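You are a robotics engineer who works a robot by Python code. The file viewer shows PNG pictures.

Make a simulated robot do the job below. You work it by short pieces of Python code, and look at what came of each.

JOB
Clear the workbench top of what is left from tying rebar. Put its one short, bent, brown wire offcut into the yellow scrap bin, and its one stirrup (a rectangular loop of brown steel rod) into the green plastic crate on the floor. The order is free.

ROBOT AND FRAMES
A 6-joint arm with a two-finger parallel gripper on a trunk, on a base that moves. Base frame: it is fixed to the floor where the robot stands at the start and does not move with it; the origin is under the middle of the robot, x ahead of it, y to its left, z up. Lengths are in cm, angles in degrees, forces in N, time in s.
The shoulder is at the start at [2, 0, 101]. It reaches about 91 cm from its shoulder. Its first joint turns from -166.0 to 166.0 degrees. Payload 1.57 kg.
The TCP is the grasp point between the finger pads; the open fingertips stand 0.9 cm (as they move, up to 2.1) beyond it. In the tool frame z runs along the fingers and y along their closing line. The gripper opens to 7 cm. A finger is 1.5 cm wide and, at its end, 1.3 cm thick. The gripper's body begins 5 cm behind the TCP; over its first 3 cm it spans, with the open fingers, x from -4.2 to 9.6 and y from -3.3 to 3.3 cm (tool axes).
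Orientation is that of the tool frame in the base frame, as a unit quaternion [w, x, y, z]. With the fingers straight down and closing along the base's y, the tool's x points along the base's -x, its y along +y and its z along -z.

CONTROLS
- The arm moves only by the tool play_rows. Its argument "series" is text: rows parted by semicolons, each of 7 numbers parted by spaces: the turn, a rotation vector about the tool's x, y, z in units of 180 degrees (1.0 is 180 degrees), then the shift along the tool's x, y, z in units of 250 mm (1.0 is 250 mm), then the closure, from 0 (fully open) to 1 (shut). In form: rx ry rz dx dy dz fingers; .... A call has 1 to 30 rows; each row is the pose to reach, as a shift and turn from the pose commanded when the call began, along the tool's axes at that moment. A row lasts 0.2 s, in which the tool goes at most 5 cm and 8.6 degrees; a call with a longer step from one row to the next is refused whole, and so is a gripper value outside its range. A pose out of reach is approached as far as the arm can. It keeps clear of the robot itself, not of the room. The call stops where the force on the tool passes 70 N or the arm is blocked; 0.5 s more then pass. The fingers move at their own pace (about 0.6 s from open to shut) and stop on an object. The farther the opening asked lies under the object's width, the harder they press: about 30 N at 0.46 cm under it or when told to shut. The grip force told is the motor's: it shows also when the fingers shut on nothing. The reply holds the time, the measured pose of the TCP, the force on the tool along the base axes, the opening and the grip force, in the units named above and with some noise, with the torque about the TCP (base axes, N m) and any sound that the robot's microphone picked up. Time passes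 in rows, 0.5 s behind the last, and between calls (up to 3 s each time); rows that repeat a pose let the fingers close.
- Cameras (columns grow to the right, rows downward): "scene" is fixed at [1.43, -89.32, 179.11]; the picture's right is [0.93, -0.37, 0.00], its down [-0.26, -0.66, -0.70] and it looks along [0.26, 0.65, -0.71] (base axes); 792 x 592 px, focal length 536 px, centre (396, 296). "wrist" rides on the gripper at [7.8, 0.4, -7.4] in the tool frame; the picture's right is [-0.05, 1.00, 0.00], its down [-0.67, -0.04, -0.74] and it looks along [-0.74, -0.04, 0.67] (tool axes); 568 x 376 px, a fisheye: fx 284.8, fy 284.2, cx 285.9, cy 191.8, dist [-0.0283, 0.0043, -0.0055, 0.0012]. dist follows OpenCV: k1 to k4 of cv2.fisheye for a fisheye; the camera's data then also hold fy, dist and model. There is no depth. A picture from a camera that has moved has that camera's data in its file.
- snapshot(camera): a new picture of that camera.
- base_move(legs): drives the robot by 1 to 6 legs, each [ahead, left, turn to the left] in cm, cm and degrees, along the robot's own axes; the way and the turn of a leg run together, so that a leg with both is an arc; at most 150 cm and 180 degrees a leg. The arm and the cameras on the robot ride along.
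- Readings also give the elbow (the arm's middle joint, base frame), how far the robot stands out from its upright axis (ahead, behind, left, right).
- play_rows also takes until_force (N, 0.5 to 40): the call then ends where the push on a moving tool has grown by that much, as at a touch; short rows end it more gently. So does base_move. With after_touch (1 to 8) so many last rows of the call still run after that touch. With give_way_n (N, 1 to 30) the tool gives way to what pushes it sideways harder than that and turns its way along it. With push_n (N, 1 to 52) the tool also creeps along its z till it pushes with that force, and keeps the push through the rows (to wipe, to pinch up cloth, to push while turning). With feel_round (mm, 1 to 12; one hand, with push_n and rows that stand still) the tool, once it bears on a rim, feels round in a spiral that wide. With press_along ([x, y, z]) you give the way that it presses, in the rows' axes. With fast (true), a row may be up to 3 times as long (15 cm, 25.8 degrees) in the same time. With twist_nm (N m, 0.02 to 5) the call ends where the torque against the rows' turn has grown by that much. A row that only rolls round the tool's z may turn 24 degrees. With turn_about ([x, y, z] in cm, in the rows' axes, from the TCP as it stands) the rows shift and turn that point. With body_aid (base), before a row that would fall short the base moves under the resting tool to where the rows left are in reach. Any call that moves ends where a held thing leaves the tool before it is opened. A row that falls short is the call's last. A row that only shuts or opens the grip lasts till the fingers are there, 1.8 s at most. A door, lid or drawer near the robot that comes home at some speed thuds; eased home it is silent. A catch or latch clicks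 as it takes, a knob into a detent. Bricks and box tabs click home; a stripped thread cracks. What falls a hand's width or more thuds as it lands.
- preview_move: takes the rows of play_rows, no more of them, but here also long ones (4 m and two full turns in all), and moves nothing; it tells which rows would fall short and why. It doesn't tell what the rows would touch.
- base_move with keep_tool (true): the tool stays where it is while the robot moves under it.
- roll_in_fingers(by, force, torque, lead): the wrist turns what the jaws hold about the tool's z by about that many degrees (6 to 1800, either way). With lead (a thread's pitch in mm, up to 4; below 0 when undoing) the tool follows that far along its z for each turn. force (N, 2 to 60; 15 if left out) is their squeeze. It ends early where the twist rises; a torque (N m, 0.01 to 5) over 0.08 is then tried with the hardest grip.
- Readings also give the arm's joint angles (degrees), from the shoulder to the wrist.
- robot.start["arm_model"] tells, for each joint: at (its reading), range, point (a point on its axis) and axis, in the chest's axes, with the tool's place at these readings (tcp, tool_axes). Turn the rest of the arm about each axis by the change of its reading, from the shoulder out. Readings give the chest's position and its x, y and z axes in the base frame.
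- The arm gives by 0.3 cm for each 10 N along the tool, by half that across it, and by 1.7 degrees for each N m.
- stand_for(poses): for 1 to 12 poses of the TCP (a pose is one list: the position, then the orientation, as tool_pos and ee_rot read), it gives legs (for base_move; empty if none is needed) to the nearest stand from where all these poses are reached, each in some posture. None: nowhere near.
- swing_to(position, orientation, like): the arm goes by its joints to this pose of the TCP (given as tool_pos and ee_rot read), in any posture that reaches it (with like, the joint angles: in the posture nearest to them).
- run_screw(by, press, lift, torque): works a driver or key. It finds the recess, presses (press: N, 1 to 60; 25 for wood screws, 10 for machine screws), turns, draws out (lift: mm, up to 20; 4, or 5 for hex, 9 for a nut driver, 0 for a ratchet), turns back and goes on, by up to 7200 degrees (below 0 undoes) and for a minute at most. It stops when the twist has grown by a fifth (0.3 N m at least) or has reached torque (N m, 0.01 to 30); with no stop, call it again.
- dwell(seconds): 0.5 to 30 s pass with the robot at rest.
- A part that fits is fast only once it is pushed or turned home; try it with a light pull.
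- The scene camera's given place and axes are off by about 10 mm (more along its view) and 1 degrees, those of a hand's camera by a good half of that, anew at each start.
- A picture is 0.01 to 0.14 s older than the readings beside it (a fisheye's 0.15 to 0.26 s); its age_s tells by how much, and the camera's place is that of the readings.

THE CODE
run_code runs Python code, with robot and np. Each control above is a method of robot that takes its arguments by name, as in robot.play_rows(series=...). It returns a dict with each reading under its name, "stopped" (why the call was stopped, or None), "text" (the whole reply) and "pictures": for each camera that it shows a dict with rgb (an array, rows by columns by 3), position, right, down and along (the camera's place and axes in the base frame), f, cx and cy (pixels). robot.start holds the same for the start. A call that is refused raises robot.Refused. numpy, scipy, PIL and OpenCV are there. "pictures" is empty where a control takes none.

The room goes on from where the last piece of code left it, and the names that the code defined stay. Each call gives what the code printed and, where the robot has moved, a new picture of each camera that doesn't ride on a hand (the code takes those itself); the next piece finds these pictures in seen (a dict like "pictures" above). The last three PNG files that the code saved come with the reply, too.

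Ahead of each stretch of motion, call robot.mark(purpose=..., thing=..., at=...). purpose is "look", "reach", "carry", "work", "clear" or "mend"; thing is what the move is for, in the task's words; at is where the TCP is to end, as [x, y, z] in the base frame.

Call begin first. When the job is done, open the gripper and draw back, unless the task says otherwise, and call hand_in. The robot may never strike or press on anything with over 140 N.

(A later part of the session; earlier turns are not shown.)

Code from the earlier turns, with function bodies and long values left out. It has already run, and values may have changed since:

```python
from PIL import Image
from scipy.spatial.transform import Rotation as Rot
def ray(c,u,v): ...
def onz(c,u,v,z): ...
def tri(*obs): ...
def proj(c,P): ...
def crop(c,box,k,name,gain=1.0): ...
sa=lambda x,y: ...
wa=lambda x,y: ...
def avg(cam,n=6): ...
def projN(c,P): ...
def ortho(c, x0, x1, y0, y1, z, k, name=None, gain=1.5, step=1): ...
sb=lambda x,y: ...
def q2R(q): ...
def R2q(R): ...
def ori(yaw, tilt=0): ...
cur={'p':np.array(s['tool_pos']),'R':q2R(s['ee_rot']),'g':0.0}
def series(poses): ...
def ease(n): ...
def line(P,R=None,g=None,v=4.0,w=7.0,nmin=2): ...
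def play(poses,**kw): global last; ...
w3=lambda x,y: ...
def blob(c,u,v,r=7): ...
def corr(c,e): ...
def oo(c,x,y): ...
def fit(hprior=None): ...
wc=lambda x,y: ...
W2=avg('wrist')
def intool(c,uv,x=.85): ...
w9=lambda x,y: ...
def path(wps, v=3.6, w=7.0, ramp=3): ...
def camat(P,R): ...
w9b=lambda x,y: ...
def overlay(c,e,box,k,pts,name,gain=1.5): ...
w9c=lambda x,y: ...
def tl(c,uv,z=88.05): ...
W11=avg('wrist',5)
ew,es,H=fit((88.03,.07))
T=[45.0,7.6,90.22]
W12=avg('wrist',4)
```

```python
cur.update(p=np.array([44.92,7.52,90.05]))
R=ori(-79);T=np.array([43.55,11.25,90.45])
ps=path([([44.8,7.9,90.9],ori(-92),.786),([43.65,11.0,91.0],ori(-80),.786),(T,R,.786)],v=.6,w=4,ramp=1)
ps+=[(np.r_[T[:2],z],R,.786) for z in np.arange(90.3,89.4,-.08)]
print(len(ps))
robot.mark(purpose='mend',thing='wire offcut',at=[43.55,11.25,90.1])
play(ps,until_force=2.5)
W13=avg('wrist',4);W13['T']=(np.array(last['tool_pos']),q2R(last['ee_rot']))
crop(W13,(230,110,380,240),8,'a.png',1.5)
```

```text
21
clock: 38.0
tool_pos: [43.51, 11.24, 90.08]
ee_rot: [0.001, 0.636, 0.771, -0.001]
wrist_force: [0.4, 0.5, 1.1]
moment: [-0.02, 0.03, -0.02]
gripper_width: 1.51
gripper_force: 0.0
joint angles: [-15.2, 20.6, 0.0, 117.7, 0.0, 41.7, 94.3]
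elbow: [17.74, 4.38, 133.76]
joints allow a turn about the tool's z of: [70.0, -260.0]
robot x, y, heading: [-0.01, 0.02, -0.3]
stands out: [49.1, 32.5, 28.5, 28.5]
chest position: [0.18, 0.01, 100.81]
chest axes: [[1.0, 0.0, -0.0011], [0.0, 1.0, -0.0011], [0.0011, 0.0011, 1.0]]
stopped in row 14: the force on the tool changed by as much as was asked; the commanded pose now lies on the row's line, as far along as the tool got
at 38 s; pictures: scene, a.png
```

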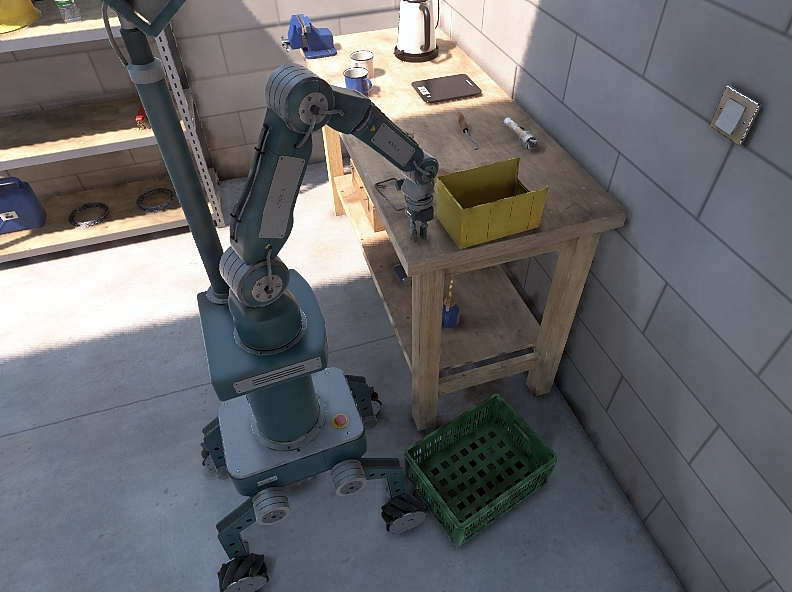

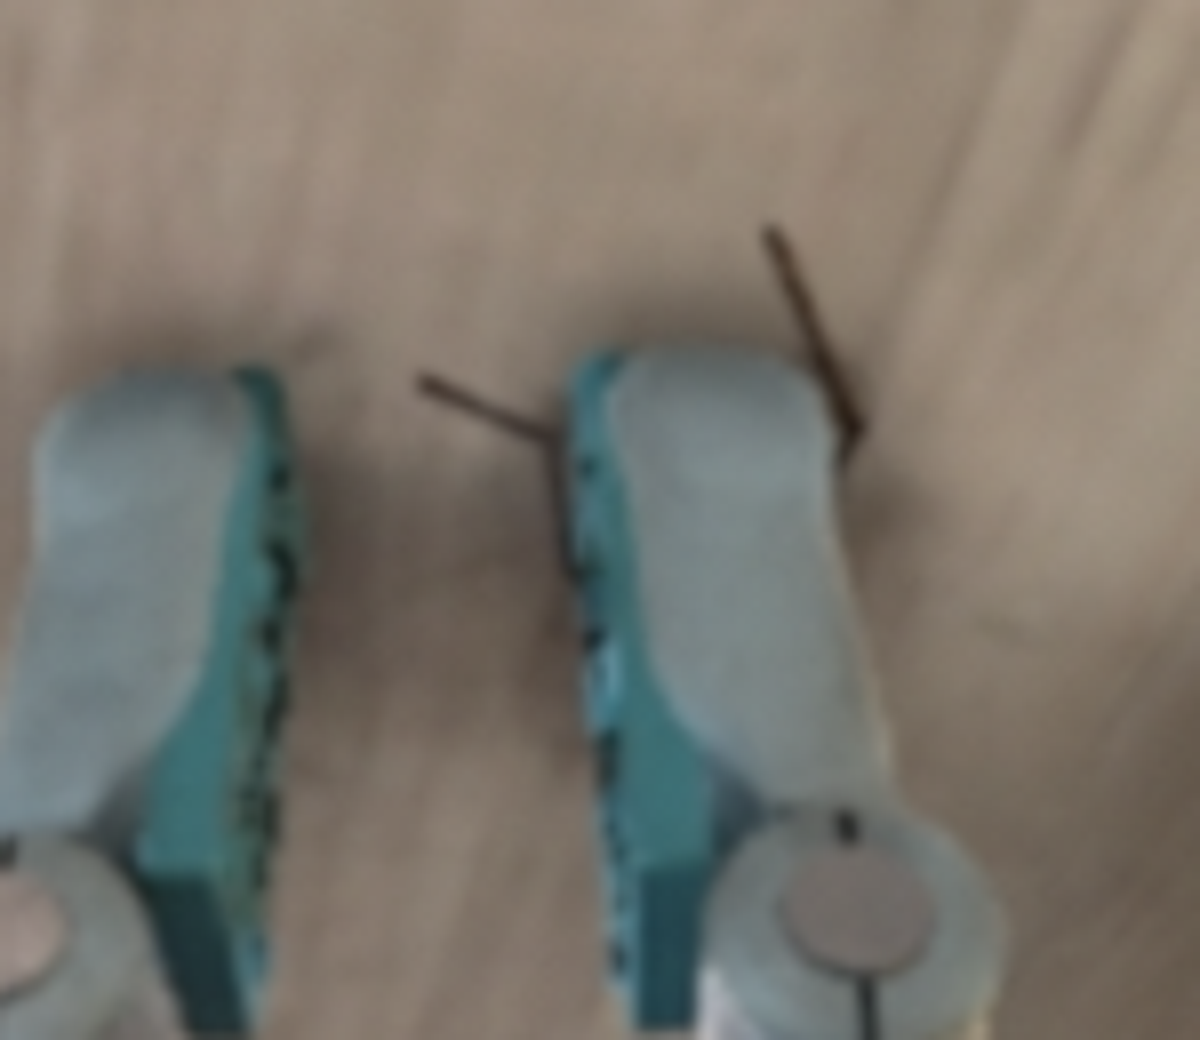

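```python
cur['R']=R
RP=ori(-93.5)*Rot.from_euler('x',1.0,degrees=True)
robot.mark(purpose='mend',thing='wire offcut',at=[43.4,5.3,90.1])
play(line([43.5,7.3,cur['p'][2]],RP,0.786,v=0.65,w=5),push_n=2)
W14=avg('wrist',4);W14['T']=(np.array(last['tool_pos']),q2R(last['ee_rot']))
crop(W14,(230,110,380,240),8,'a.png',1.5)
Image.fromarray(ortho(corr(W14,ew),39,51,0,13,H+.08,70)).save('b.png')
S5=avg('scene',4);crop(S5,(400,220,450,270),20,'w.png',1.5)
```

```text
clock: 40.4
tool_pos: [43.61, 7.49, 90.02]
ee_rot: [-0.007, 0.727, 0.686, -0.006]
wrist_force: [-0.5, 1.0, 2.5]
moment: [0.04, 0.0, -0.01]
gripper_width: 1.46
gripper_force: 0.0
joint angles: [-9.8, 20.0, 0.0, 118.7, 0.6, 42.2, 102.6]
elbow: [17.54, 2.79, 133.67]
joints allow a turn about the tool's z of: [70.0, -270.0]
robot x, y, heading: [-0.01, 0.02, -0.3]
stands out: [49.2, 32.5, 28.5, 28.5]
chest position: [0.18, 0.01, 100.81]
chest axes: [[1.0, 0.0, -0.001], [0.0, 1.0, -0.0011], [0.001, 0.0011, 1.0]]
at 40 s; pictures: scene, a.png, b.png, w.png
```

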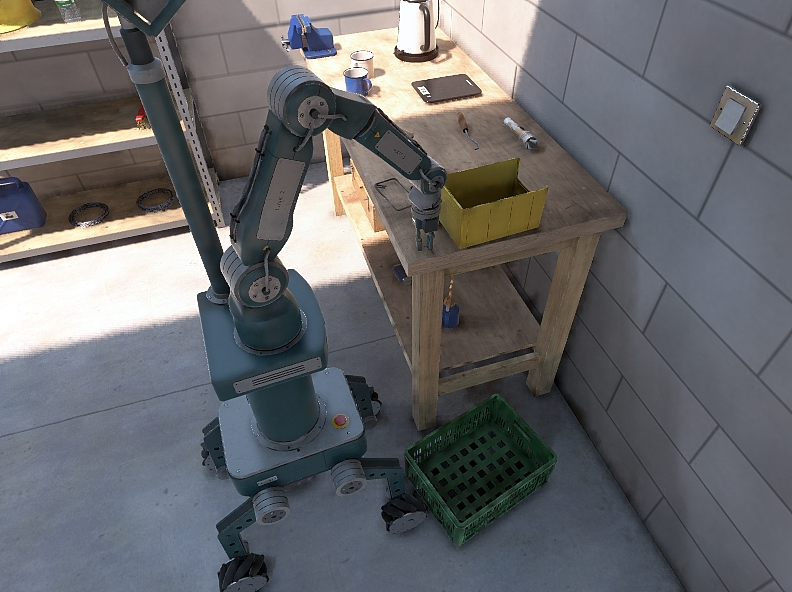

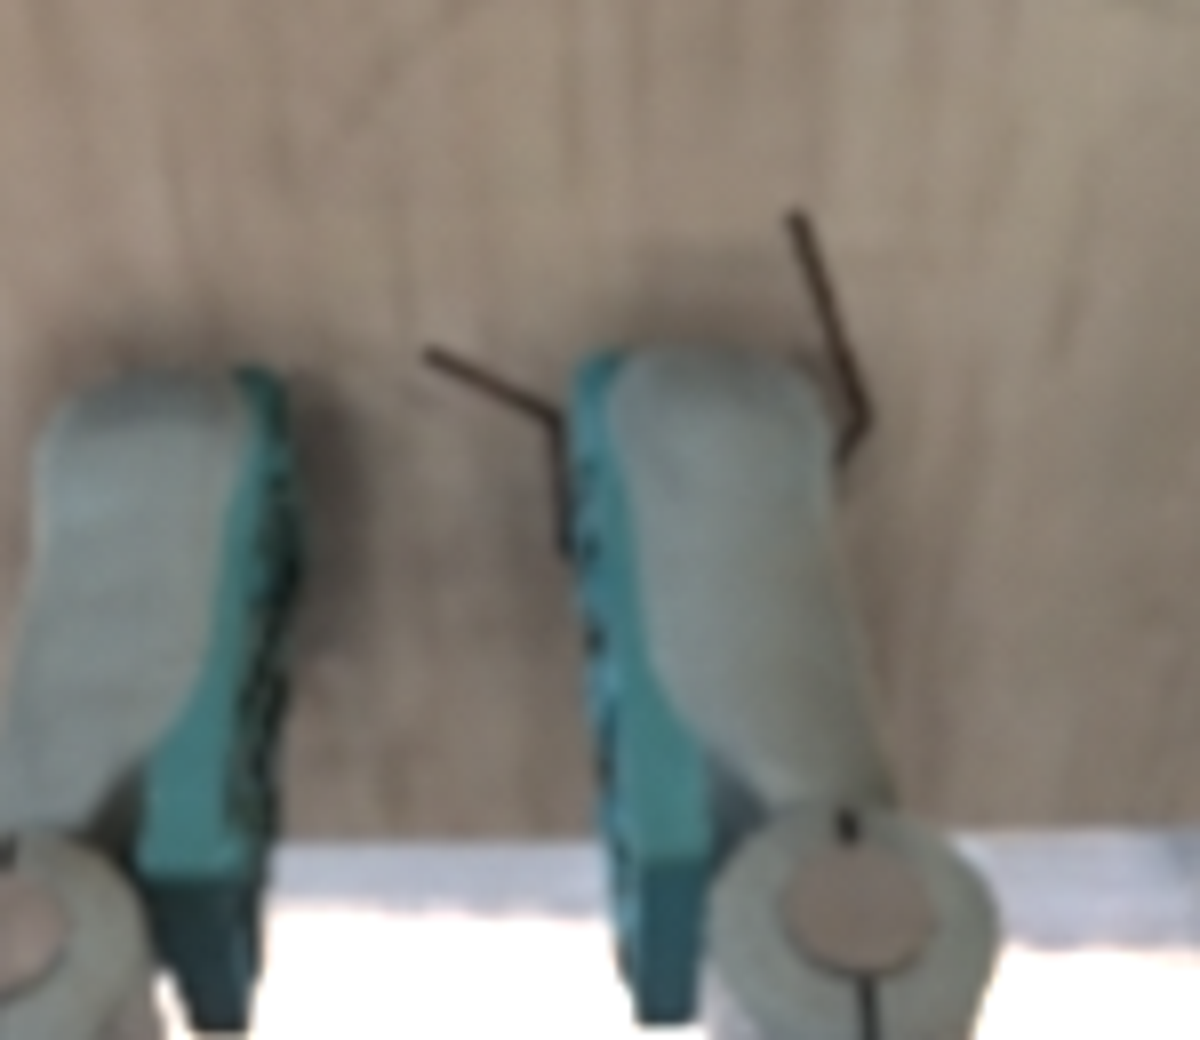

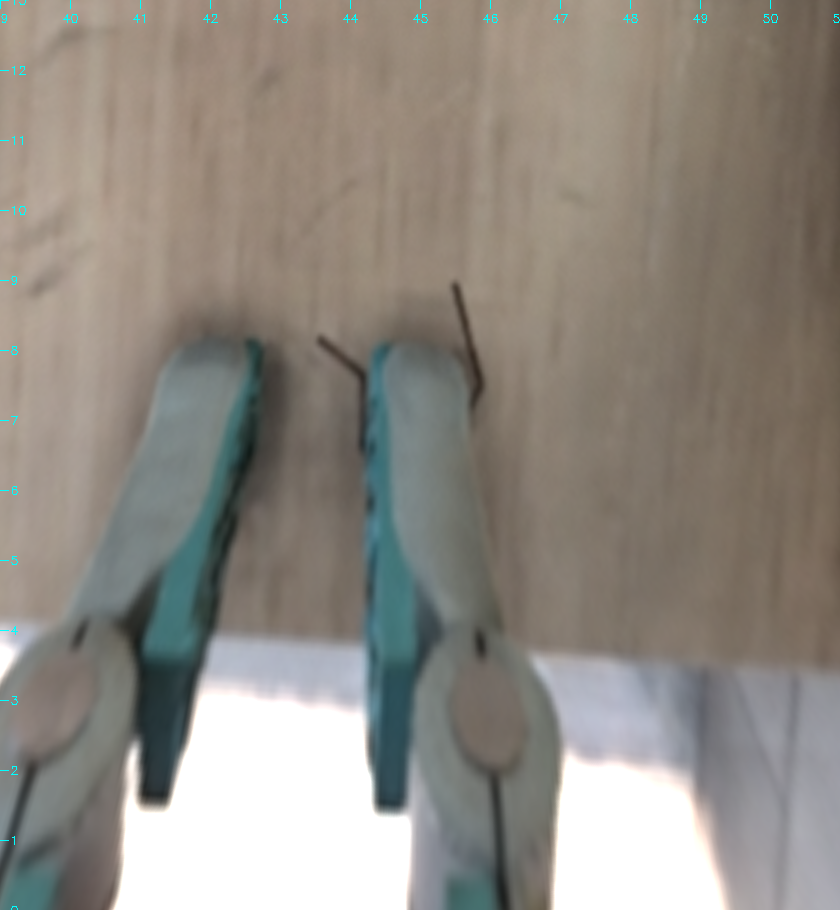

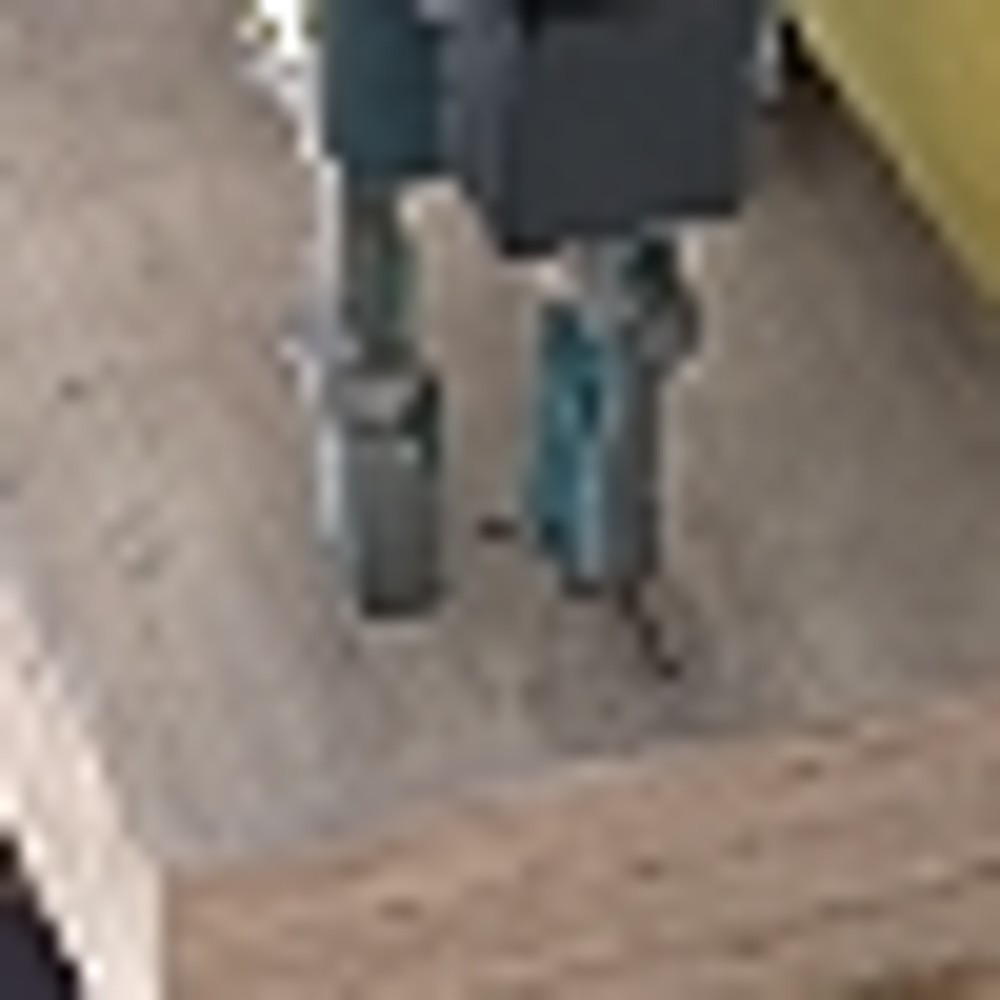

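```python
p0=cur['p'].copy();T=p0+ori(-93.5).apply([-1.9,0,0])
play(line(T,RP,0.786,v=0.4),push_n=2)
W15=avg('wrist',4);W15['T']=(np.array(last['tool_pos']),q2R(last['ee_rot']))
Image.fromarray(ortho(corr(W15,ew),39,51,0,11,H+.05,90)).save('b.png')
S5=avg('scene',4);crop(S5,(405,228,455,278),20,'w.png',1.5)
```

```text
clock: 42.2
tool_pos: [43.44, 5.54, 90.12]
ee_rot: [-0.007, 0.727, 0.687, -0.006]
wrist_force: [-0.1, 0.7, 1.8]
moment: [0.03, -0.03, 0.01]
gripper_width: 1.53
gripper_force: 0.1
joint angles: [-7.3, 19.5, 0.0, 119.5, 0.6, 41.9, 100.0]
elbow: [17.49, 1.81, 133.77]
joints allow a turn about the tool's z of: [70.0, -270.0]
robot x, y, heading: [-0.01, 0.02, -0.3]
stands out: [48.9, 32.5, 28.5, 28.5]
chest position: [0.18, -0.0, 100.81]
chest axes: [[1.0, 0.0, -0.0011], [0.0, 1.0, -0.0011], [0.0011, 0.0011, 1.0]]
at 42 s; pictures: scene, b.png, w.png
```

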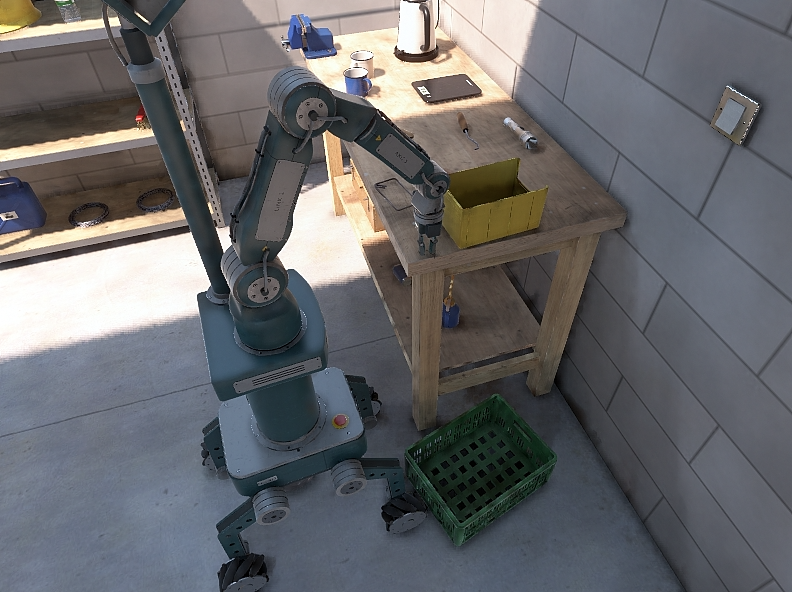

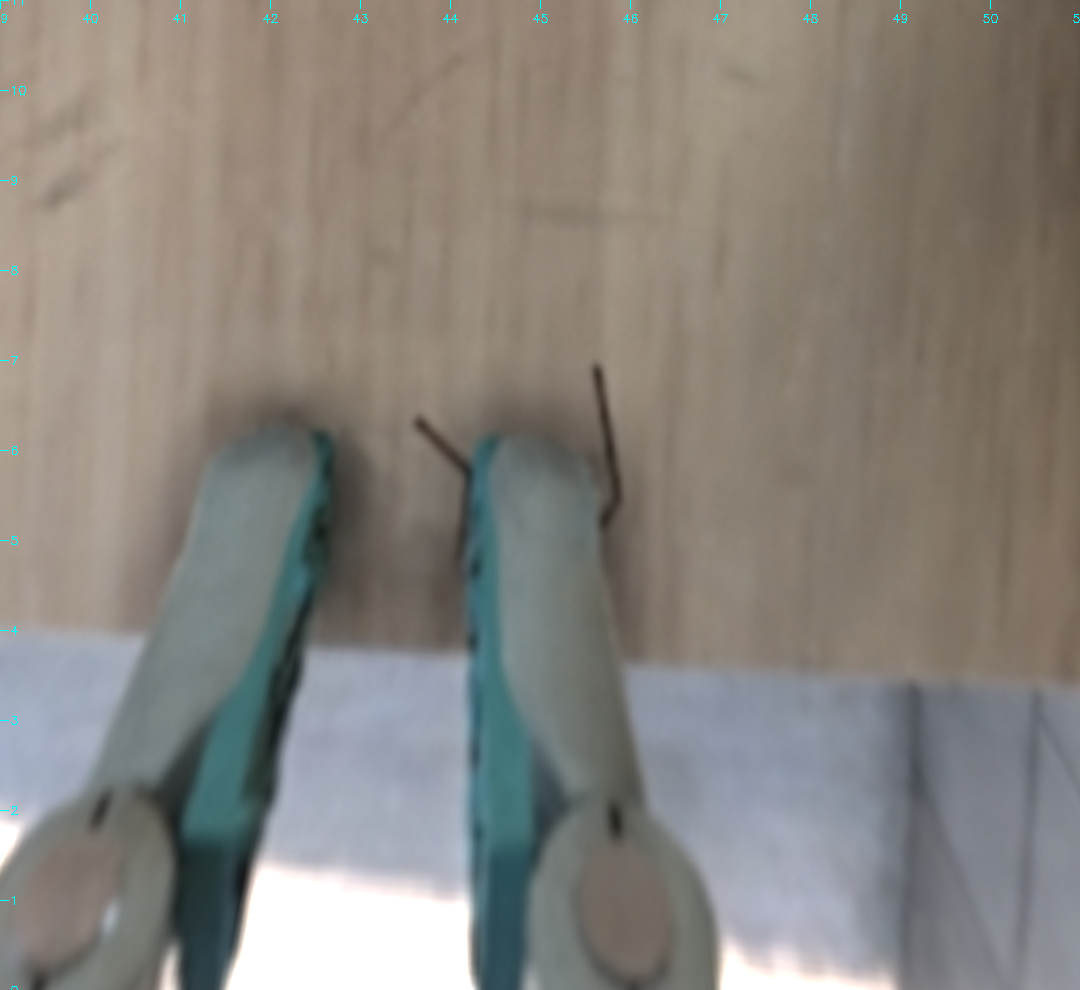

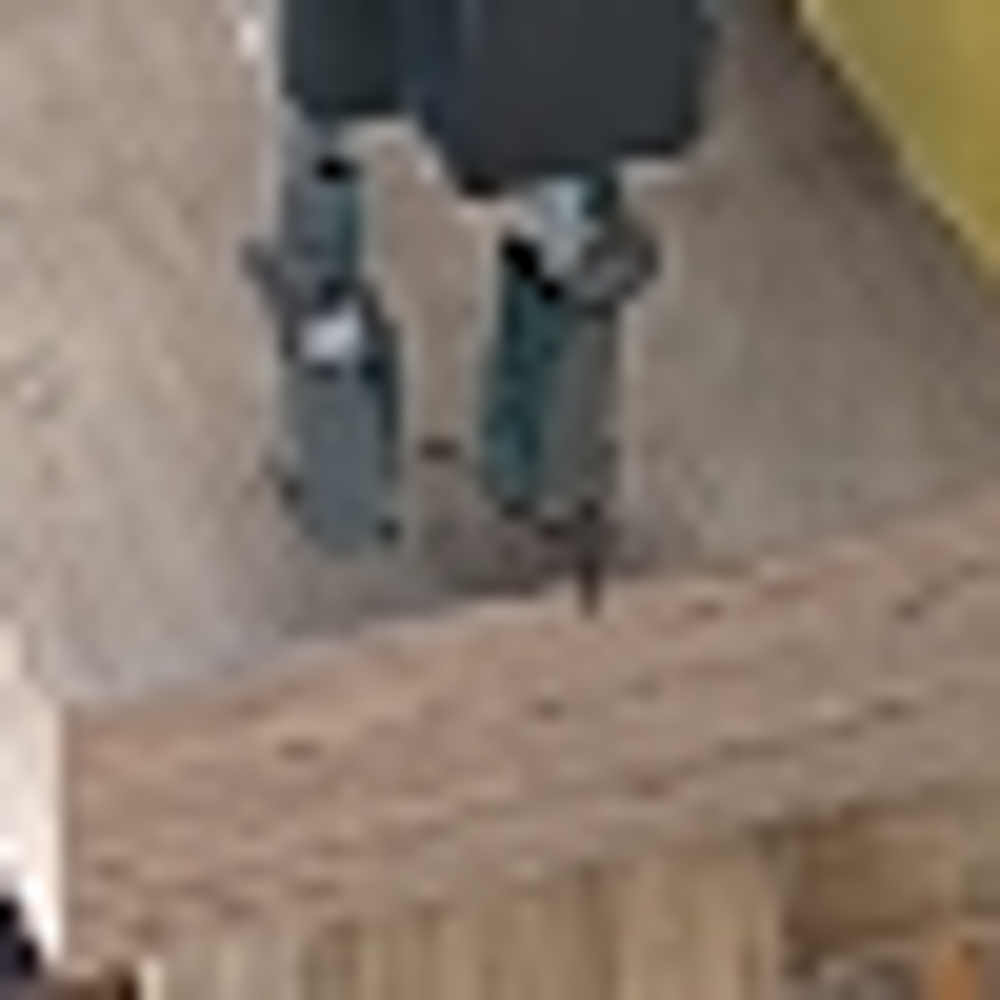

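```python
p0=cur['p'].copy();R=ori(-95);print(p0)
T=np.array([44.5,2.6,91.0])
ps=[(p0+[0,.2,.05],RP,.786),(p0+[0,.25,.3],RP,.786),(p0+[0,.25,.65],RP,.786),(p0+[0,.1,.95],RP,.786)]
p1=ps[-1][0];rv=(RP.inv()*R).as_rotvec()
ps+=[(p1+(T-p1)*e,RP*Rot.from_rotvec(rv*e),.786) for e in(.2,.45,.7,.9,1,1)]
robot.mark(purpose='reach',thing='wire offcut',at=[44.5,2.6,88.8])
play(ps)
W16=avg('wrist',4);W16['T']=(np.array(last['tool_pos']),q2R(last['ee_rot']))
Image.fromarray(ortho(corr(W16,ew),40,50,-1,9,H+.05,100)).save('b.png')
crop(W16,(220,60,350,190),9,'a.png',1.5)
```

```text
[43.38  5.4  90.08]
clock: 44.3
tool_pos: [44.58, 2.69, 90.99]
ee_rot: [-0.001, 0.735, 0.678, 0.001]
wrist_force: [0.0, 0.6, 1.6]
moment: [0.01, 0.01, 0.0]
gripper_width: 1.53
gripper_force: 0.0
joint angles: [-3.3, 19.2, 0.0, 118.1, 0.4, 42.8, 97.6]
elbow: [17.34, 0.9, 134.11]
joints allow a turn about the tool's z of: [70.0, -270.0]
robot x, y, heading: [-0.01, 0.02, -0.3]
stands out: [49.5, 32.5, 28.5, 28.5]
chest position: [0.19, -0.02, 100.81]
chest axes: [[1.0, 0.0, -0.0012], [0.0, 1.0, -0.0008], [0.0012, 0.0008, 1.0]]
at 44 s; pictures: scene, b.png, a.png
```

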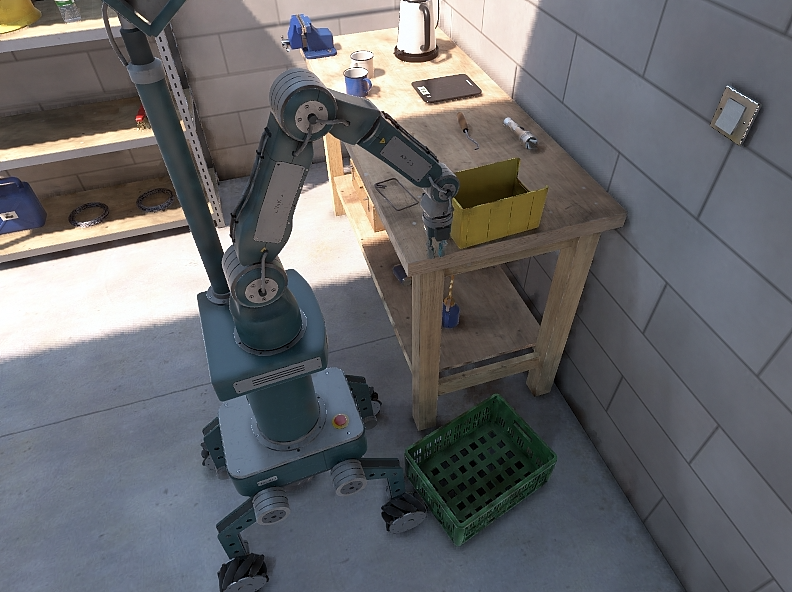

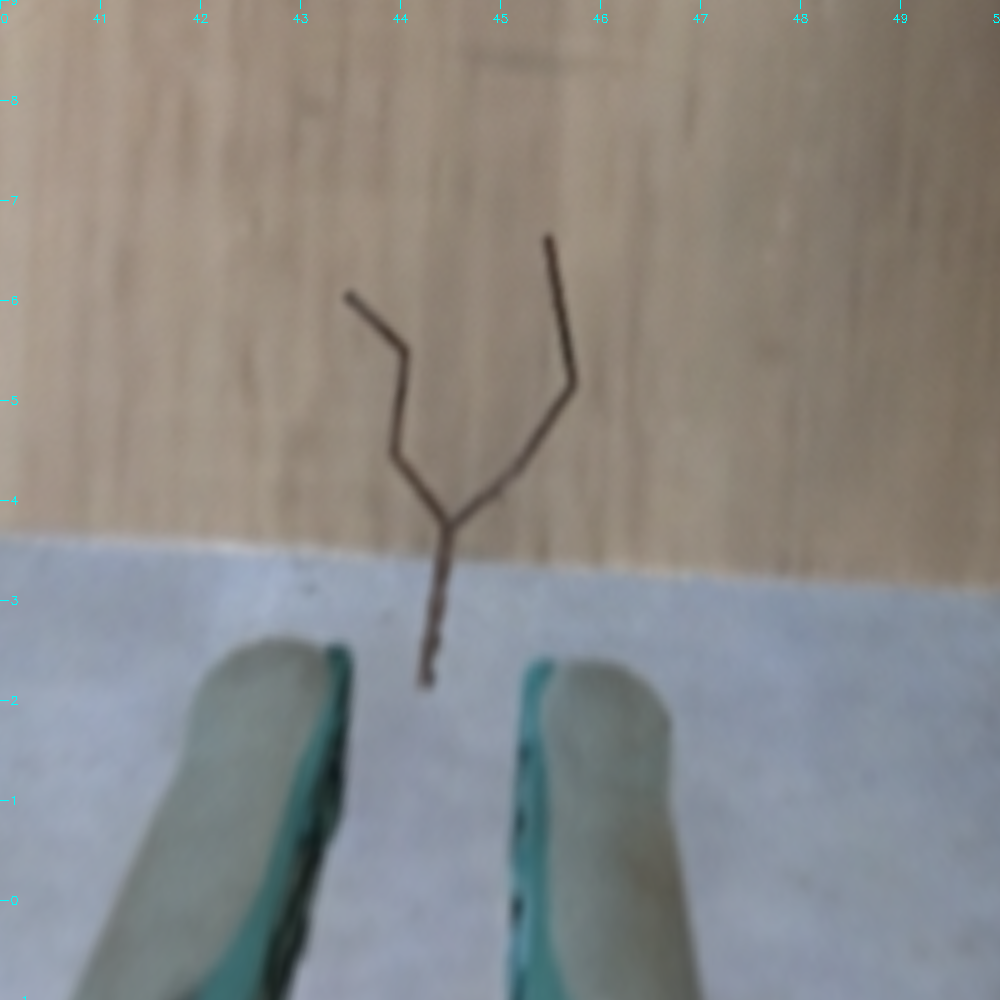

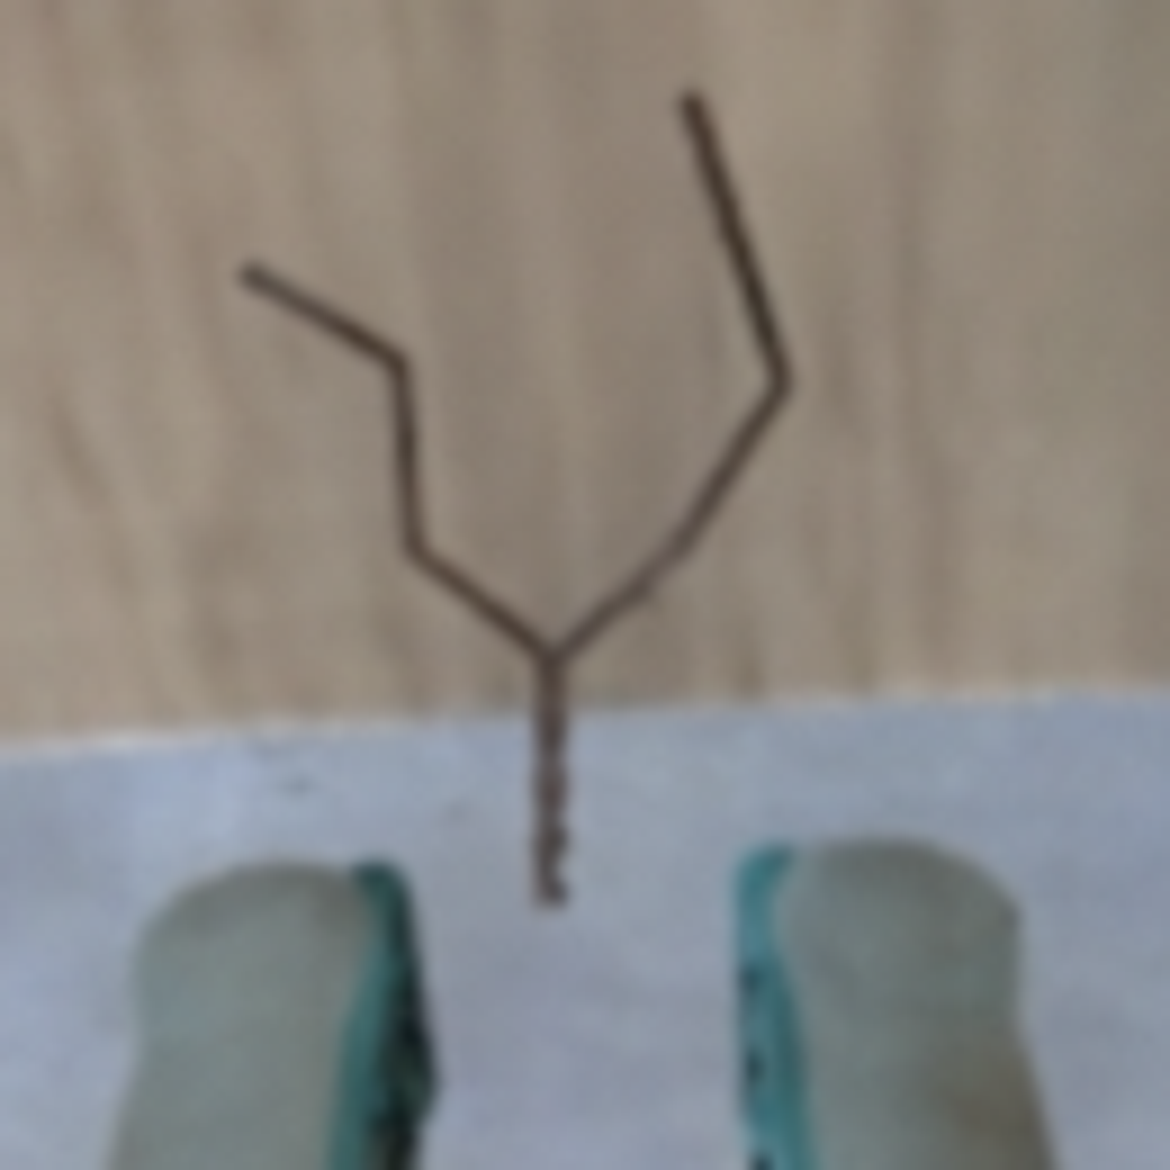

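```python
for k,uv in {'end':(549,905),'jun':(551,660),'edge':(550,714),'edgeL':(140,738),'edgeR':(1020,693)}.items(): print(k,tl(W16,w9(*uv),H+.05))
p0=cur['p'].copy();d=R.apply([-.3,-.17,0]);R2=ori(-96)
ps=[(p0+d*e+[0,0,-z],R2,.786) for e,z in[(.6,.15),(1,.4),(1,.65),(1,.85),(1,1.05),(1,1.25),(1,1.5),(1,1.8),(1,2.1),(1,2.3),(1,2.3)]]
play(ps,until_force=2.5)
W17=avg('wrist',4);W17['T']=(np.array(last['tool_pos']),q2R(last['ee_rot']))
crop(W17,(220,100,350,230),9,'a.png',1.5)
```

```text
end [-0.59 -0.29  2.93]
jun [ 1.02 -0.18  2.93]
edge [ 0.68 -0.21  2.93]
edgeL [ 0.66 -2.27  2.93]
edgeR [0.74 2.11 2.93]
clock: 47.0
tool_pos: [44.34, 2.49, 88.6]
ee_rot: [0.0, 0.743, 0.67, 0.0]
wrist_force: [-0.3, -0.2, 0.3]
moment: [-0.01, 0.0, -0.03]
gripper_width: 1.53
gripper_force: 0.1
joint angles: [-3.0, 21.4, 0.0, 119.4, 0.1, 39.0, 98.8]
elbow: [18.62, 1.02, 133.12]
joints allow a turn about the tool's z of: [70.0, -270.0]
robot x, y, heading: [-0.01, 0.02, -0.3]
stands out: [49.3, 32.5, 28.5, 28.5]
chest position: [0.19, -0.02, 100.81]
chest axes: [[1.0, 0.0, -0.0012], [0.0, 1.0, -0.0008], [0.0012, 0.0008, 1.0]]
at 47 s; pictures: scene, a.png
```

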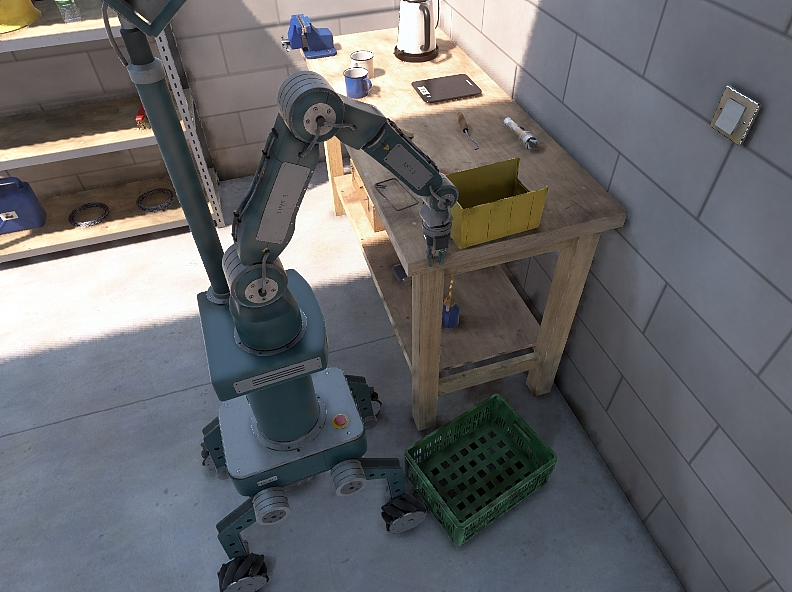

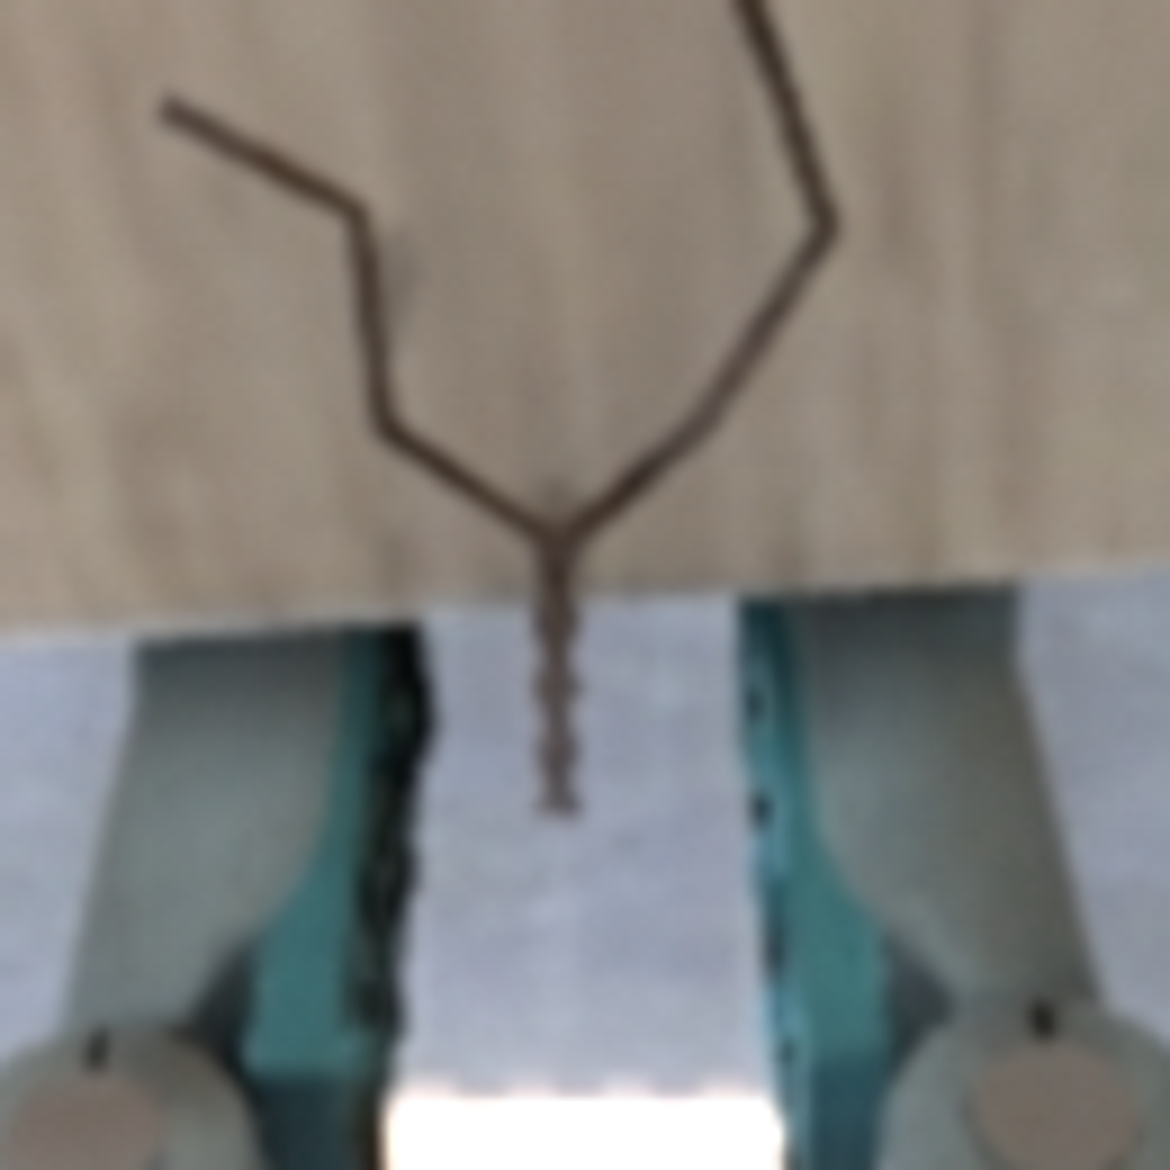

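```python
R=cur['R'];q=cur['p']+R.apply([0,-.08,0])
play([(q,R,.86),(q,R,.93),(q,R,1.0),(q,R,1.0),(q,R,1.0)])
W18=avg('wrist',4)
crop(W18,(220,100,350,230),9,'a.png',1.5)
```

```text
clock: 48.8
tool_pos: [44.31, 2.27, 88.72]
ee_rot: [-0.001, 0.743, 0.67, -0.001]
wrist_force: [-0.1, 0.1, 0.5]
mean force: [0.03, 0.19, -0.23]
moment: [0.01, -0.04, 0.0]
gripper_width: 0.18
gripper_force: 25.4
joint angles: [-3.2, 21.4, 0.0, 119.5, -0.1, 39.2, 99.1]
elbow: [18.7, 0.87, 133.53]
joints allow a turn about the tool's z of: [70.0, -270.0]
robot x, y, heading: [-0.01, 0.02, -0.3]
stands out: [49.3, 32.5, 28.5, 28.5]
chest position: [0.19, -0.02, 100.81]
chest axes: [[1.0, 0.0, -0.0012], [0.0, 1.0, -0.0008], [0.0012, 0.0008, 1.0]]
at 49 s; pictures: scene, a.png
```

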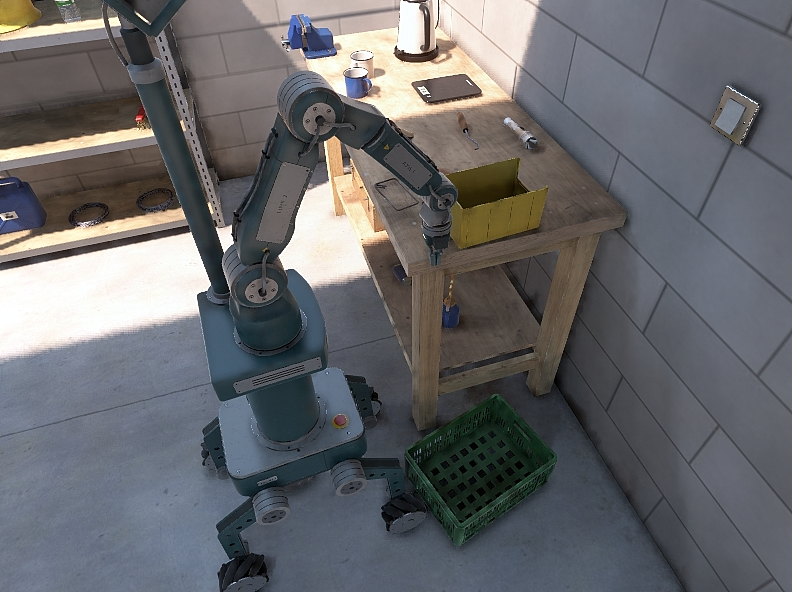

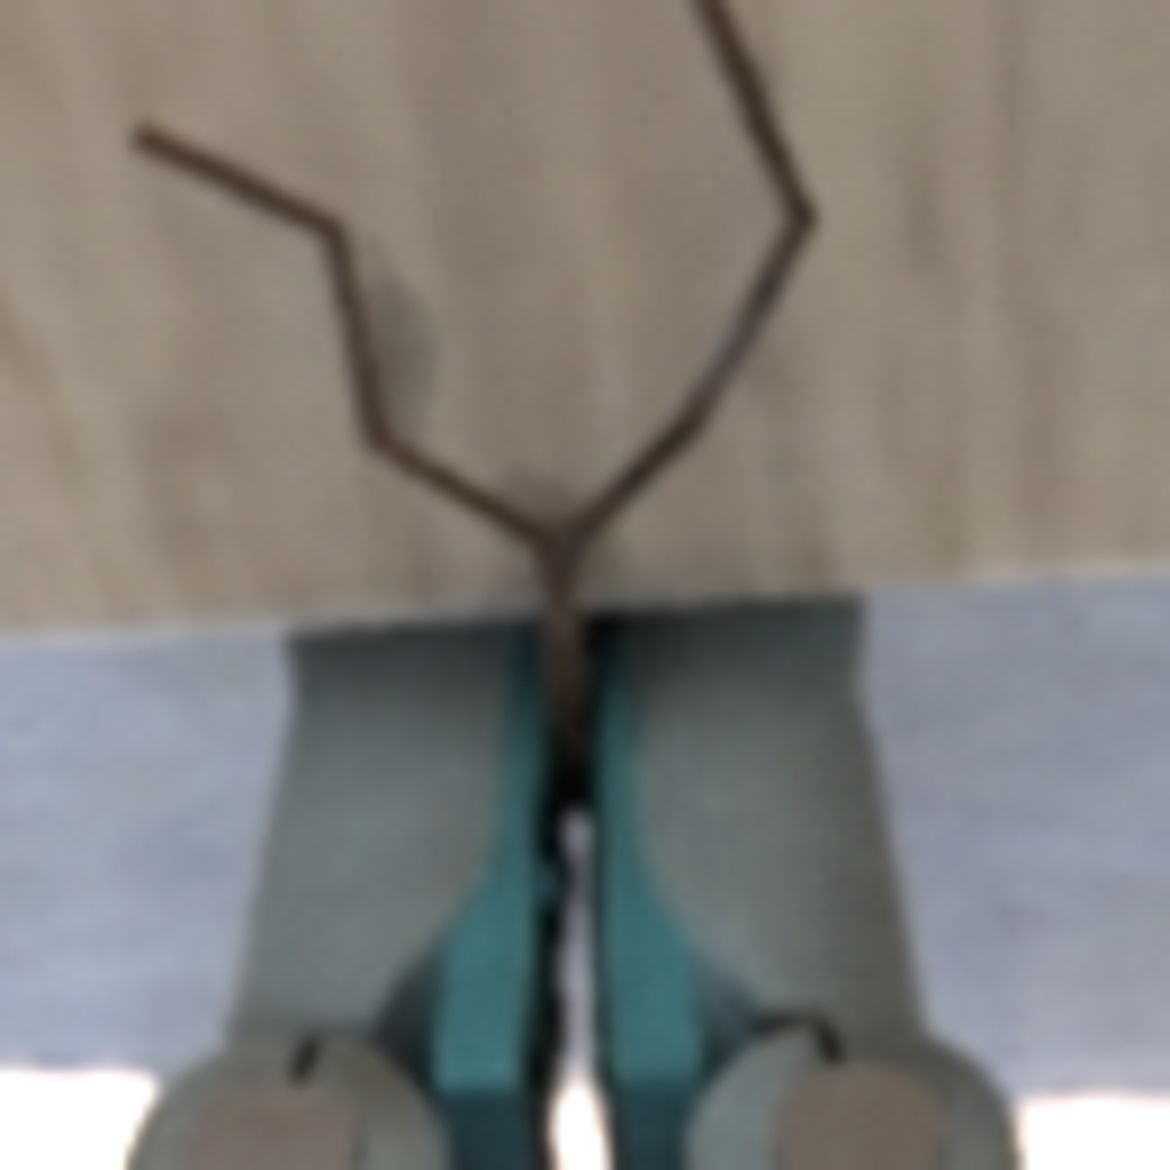

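```python
p0=cur['p'].copy();T=[64.5,10.6,102]
ps=path([(p0+[0,0,1.2],R,1),(p0+[0,0,2.8],R,1),([45,6.5,97.5],ori(-76),1),([46.5,9.8,104],ori(-50),1),([52,10.4,106.5],ori(-28),1),([60,10.6,106],ori(-4),1),(T,ori(0),1)],v=3.2,w=7.5)
print(len(ps),[q[0] for q in ps[:4]],robot.preview_move(series=series(ps))['text'])
robot.mark(purpose='carry',thing='wire offcut',at=[64.5,10.6,91.6])
play(ps)
W19=avg('wrist',3);W19['T']=(np.array(last['tool_pos']),q2R(last['ee_rot']))
overlay(W19,ew,(0,0,568,376),3,[(64.5,10.6,88.3),(74.3,3.6,88.3),(74.3,17.5,88.3),(74.5,17.65,100),(74.5,3.2,100),(64.5,17.65,100),(64.5,3.2,100),(58,17.65,100),(58,3.2,100)],'w.png',1.4)
```

```text
19 [array([44.22,  2.32, 89.56]), array([44.22,  2.32, 91.28]), array([44.35,  3.11, 93.66]), array([44.61,  4.66, 95.39])] every row is in reach
clock: 53.1
tool_pos: [64.67, 10.75, 102.24]
ee_rot: [-0.001, 0.0, 1.0, 0.0]
wrist_force: [0.9, -0.6, 0.2]
moment: [0.0, -0.03, 0.02]
gripper_width: 0.18
gripper_force: 25.3
joint angles: [-9.5, 43.0, 0.0, 58.6, 0.1, 78.3, 9.6]
elbow: [29.2, 4.54, 124.92]
joints allow a turn about the tool's z of: [160.0, -180.0]
robot x, y, heading: [-0.01, 0.02, -0.3]
stands out: [69.1, 32.5, 28.5, 28.5]
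chest position: [0.14, 0.09, 100.92]
chest axes: [[1.0, 0.0, -0.0017], [0.0, 1.0, -0.0011], [0.0017, 0.0011, 1.0]]
at 53 s; pictures: scene, w.png
```

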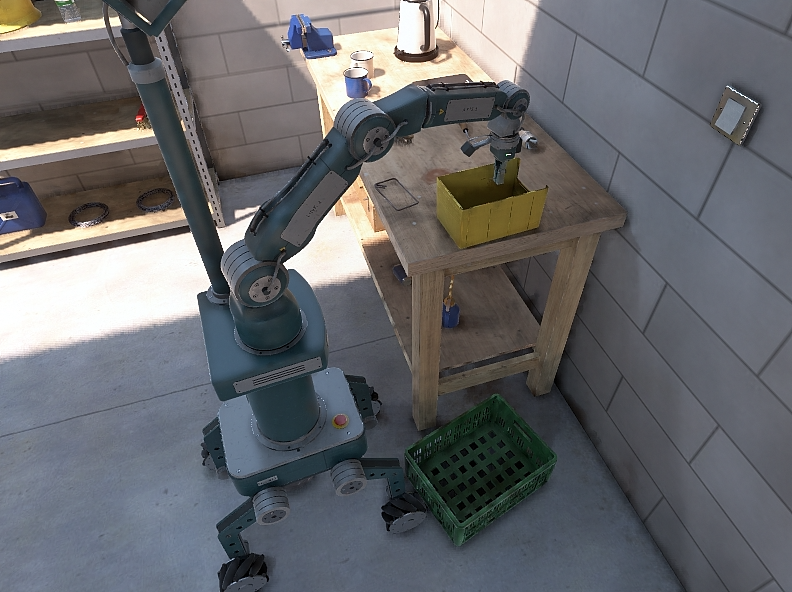

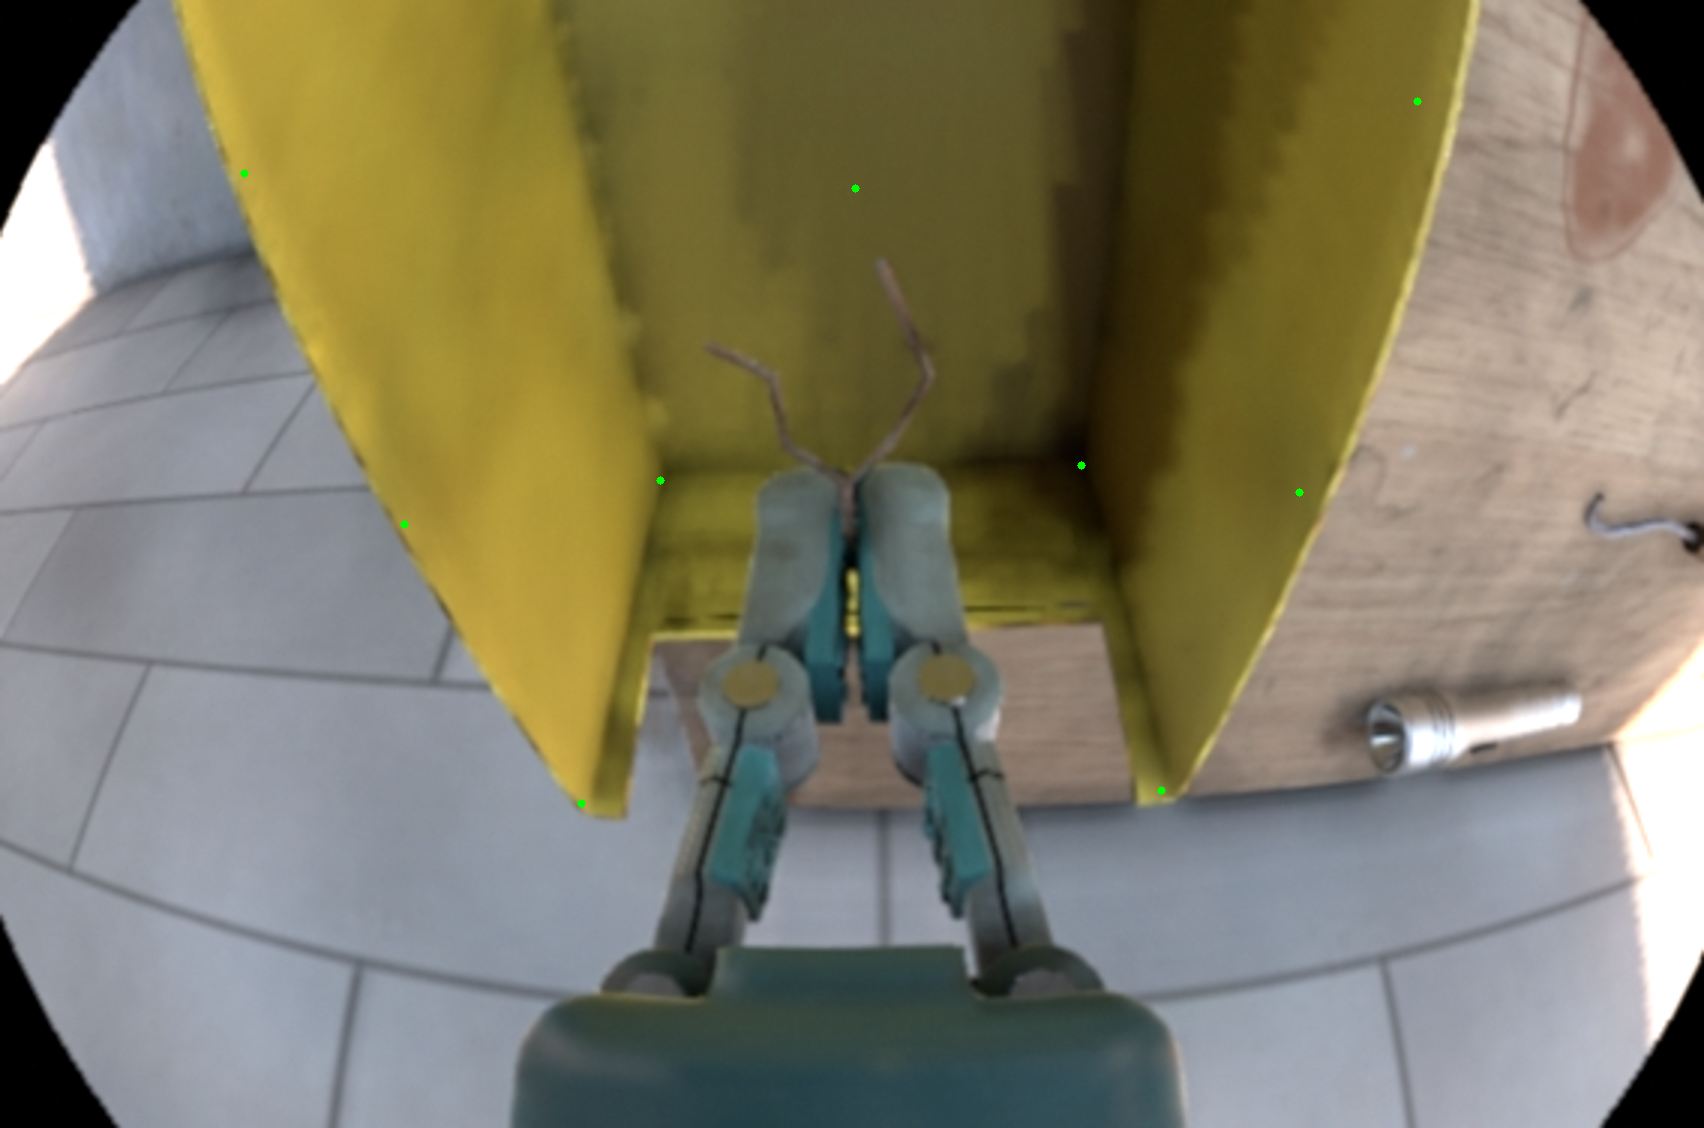

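```python
T=np.array([65.8,10.7,91.4])
robot.mark(purpose='carry',thing='wire offcut',at=list(map(float,T)))
r=play(line(T,ori(0),1,v=2.6))
if r['stopped'] is None:
    robot.mark(purpose='clear',thing='wire offcut',at=list(map(float,T)))
    play([(T,ori(0),.6),(T,ori(0),.6)])
W20=avg('wrist',3)
crop(W20,(0,0,568,376),3,'w.png',1.5)
```

```text
clock: 54.9
tool_pos: [65.8, 10.83, 91.42]
ee_rot: [-0.001, 0.0, 1.0, 0.0]
wrist_force: [-0.3, 0.1, 0.3]
moment: [-0.01, -0.01, -0.01]
gripper_width: 0.18
gripper_force: 25.6
joint angles: [-9.5, 50.0, 0.0, 63.3, 0.1, 66.7, 9.6]
elbow: [31.8, 5.06, 121.38]
joints allow a turn about the tool's z of: [160.0, -180.0]
robot x, y, heading: [-0.01, 0.02, -0.3]
stands out: [70.5, 32.5, 28.5, 28.5]
chest position: [0.14, 0.1, 100.92]
chest axes: [[1.0, 0.0, -0.0018], [0.0, 1.0, -0.0012], [0.0018, 0.0012, 1.0]]
clock: 55.9
tool_pos: [65.79, 10.84, 91.49]
ee_rot: [-0.001, 0.0, 1.0, 0.0]
wrist_force: [-0.1, 0.0, 0.0]
mean force: [0.35, -0.12, 0.03]
moment: [0.0, -0.03, 0.0]
gripper_width: 2.8
gripper_force: 0.0
joint angles: [-9.5, 49.9, 0.0, 63.2, 0.0, 66.8, 9.5]
elbow: [31.8, 5.06, 121.38]
joints allow a turn about the tool's z of: [160.0, -180.0]
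robot x, y, heading: [-0.01, 0.02, -0.3]
stands out: [70.5, 32.5, 28.5, 28.5]
chest position: [0.14, 0.09, 100.92]
chest axes: [[1.0, 0.0, -0.0018], [0.0, 1.0, -0.0011], [0.0018, 0.0011, 1.0]]
at 56 s; pictures: scene, w.png
```

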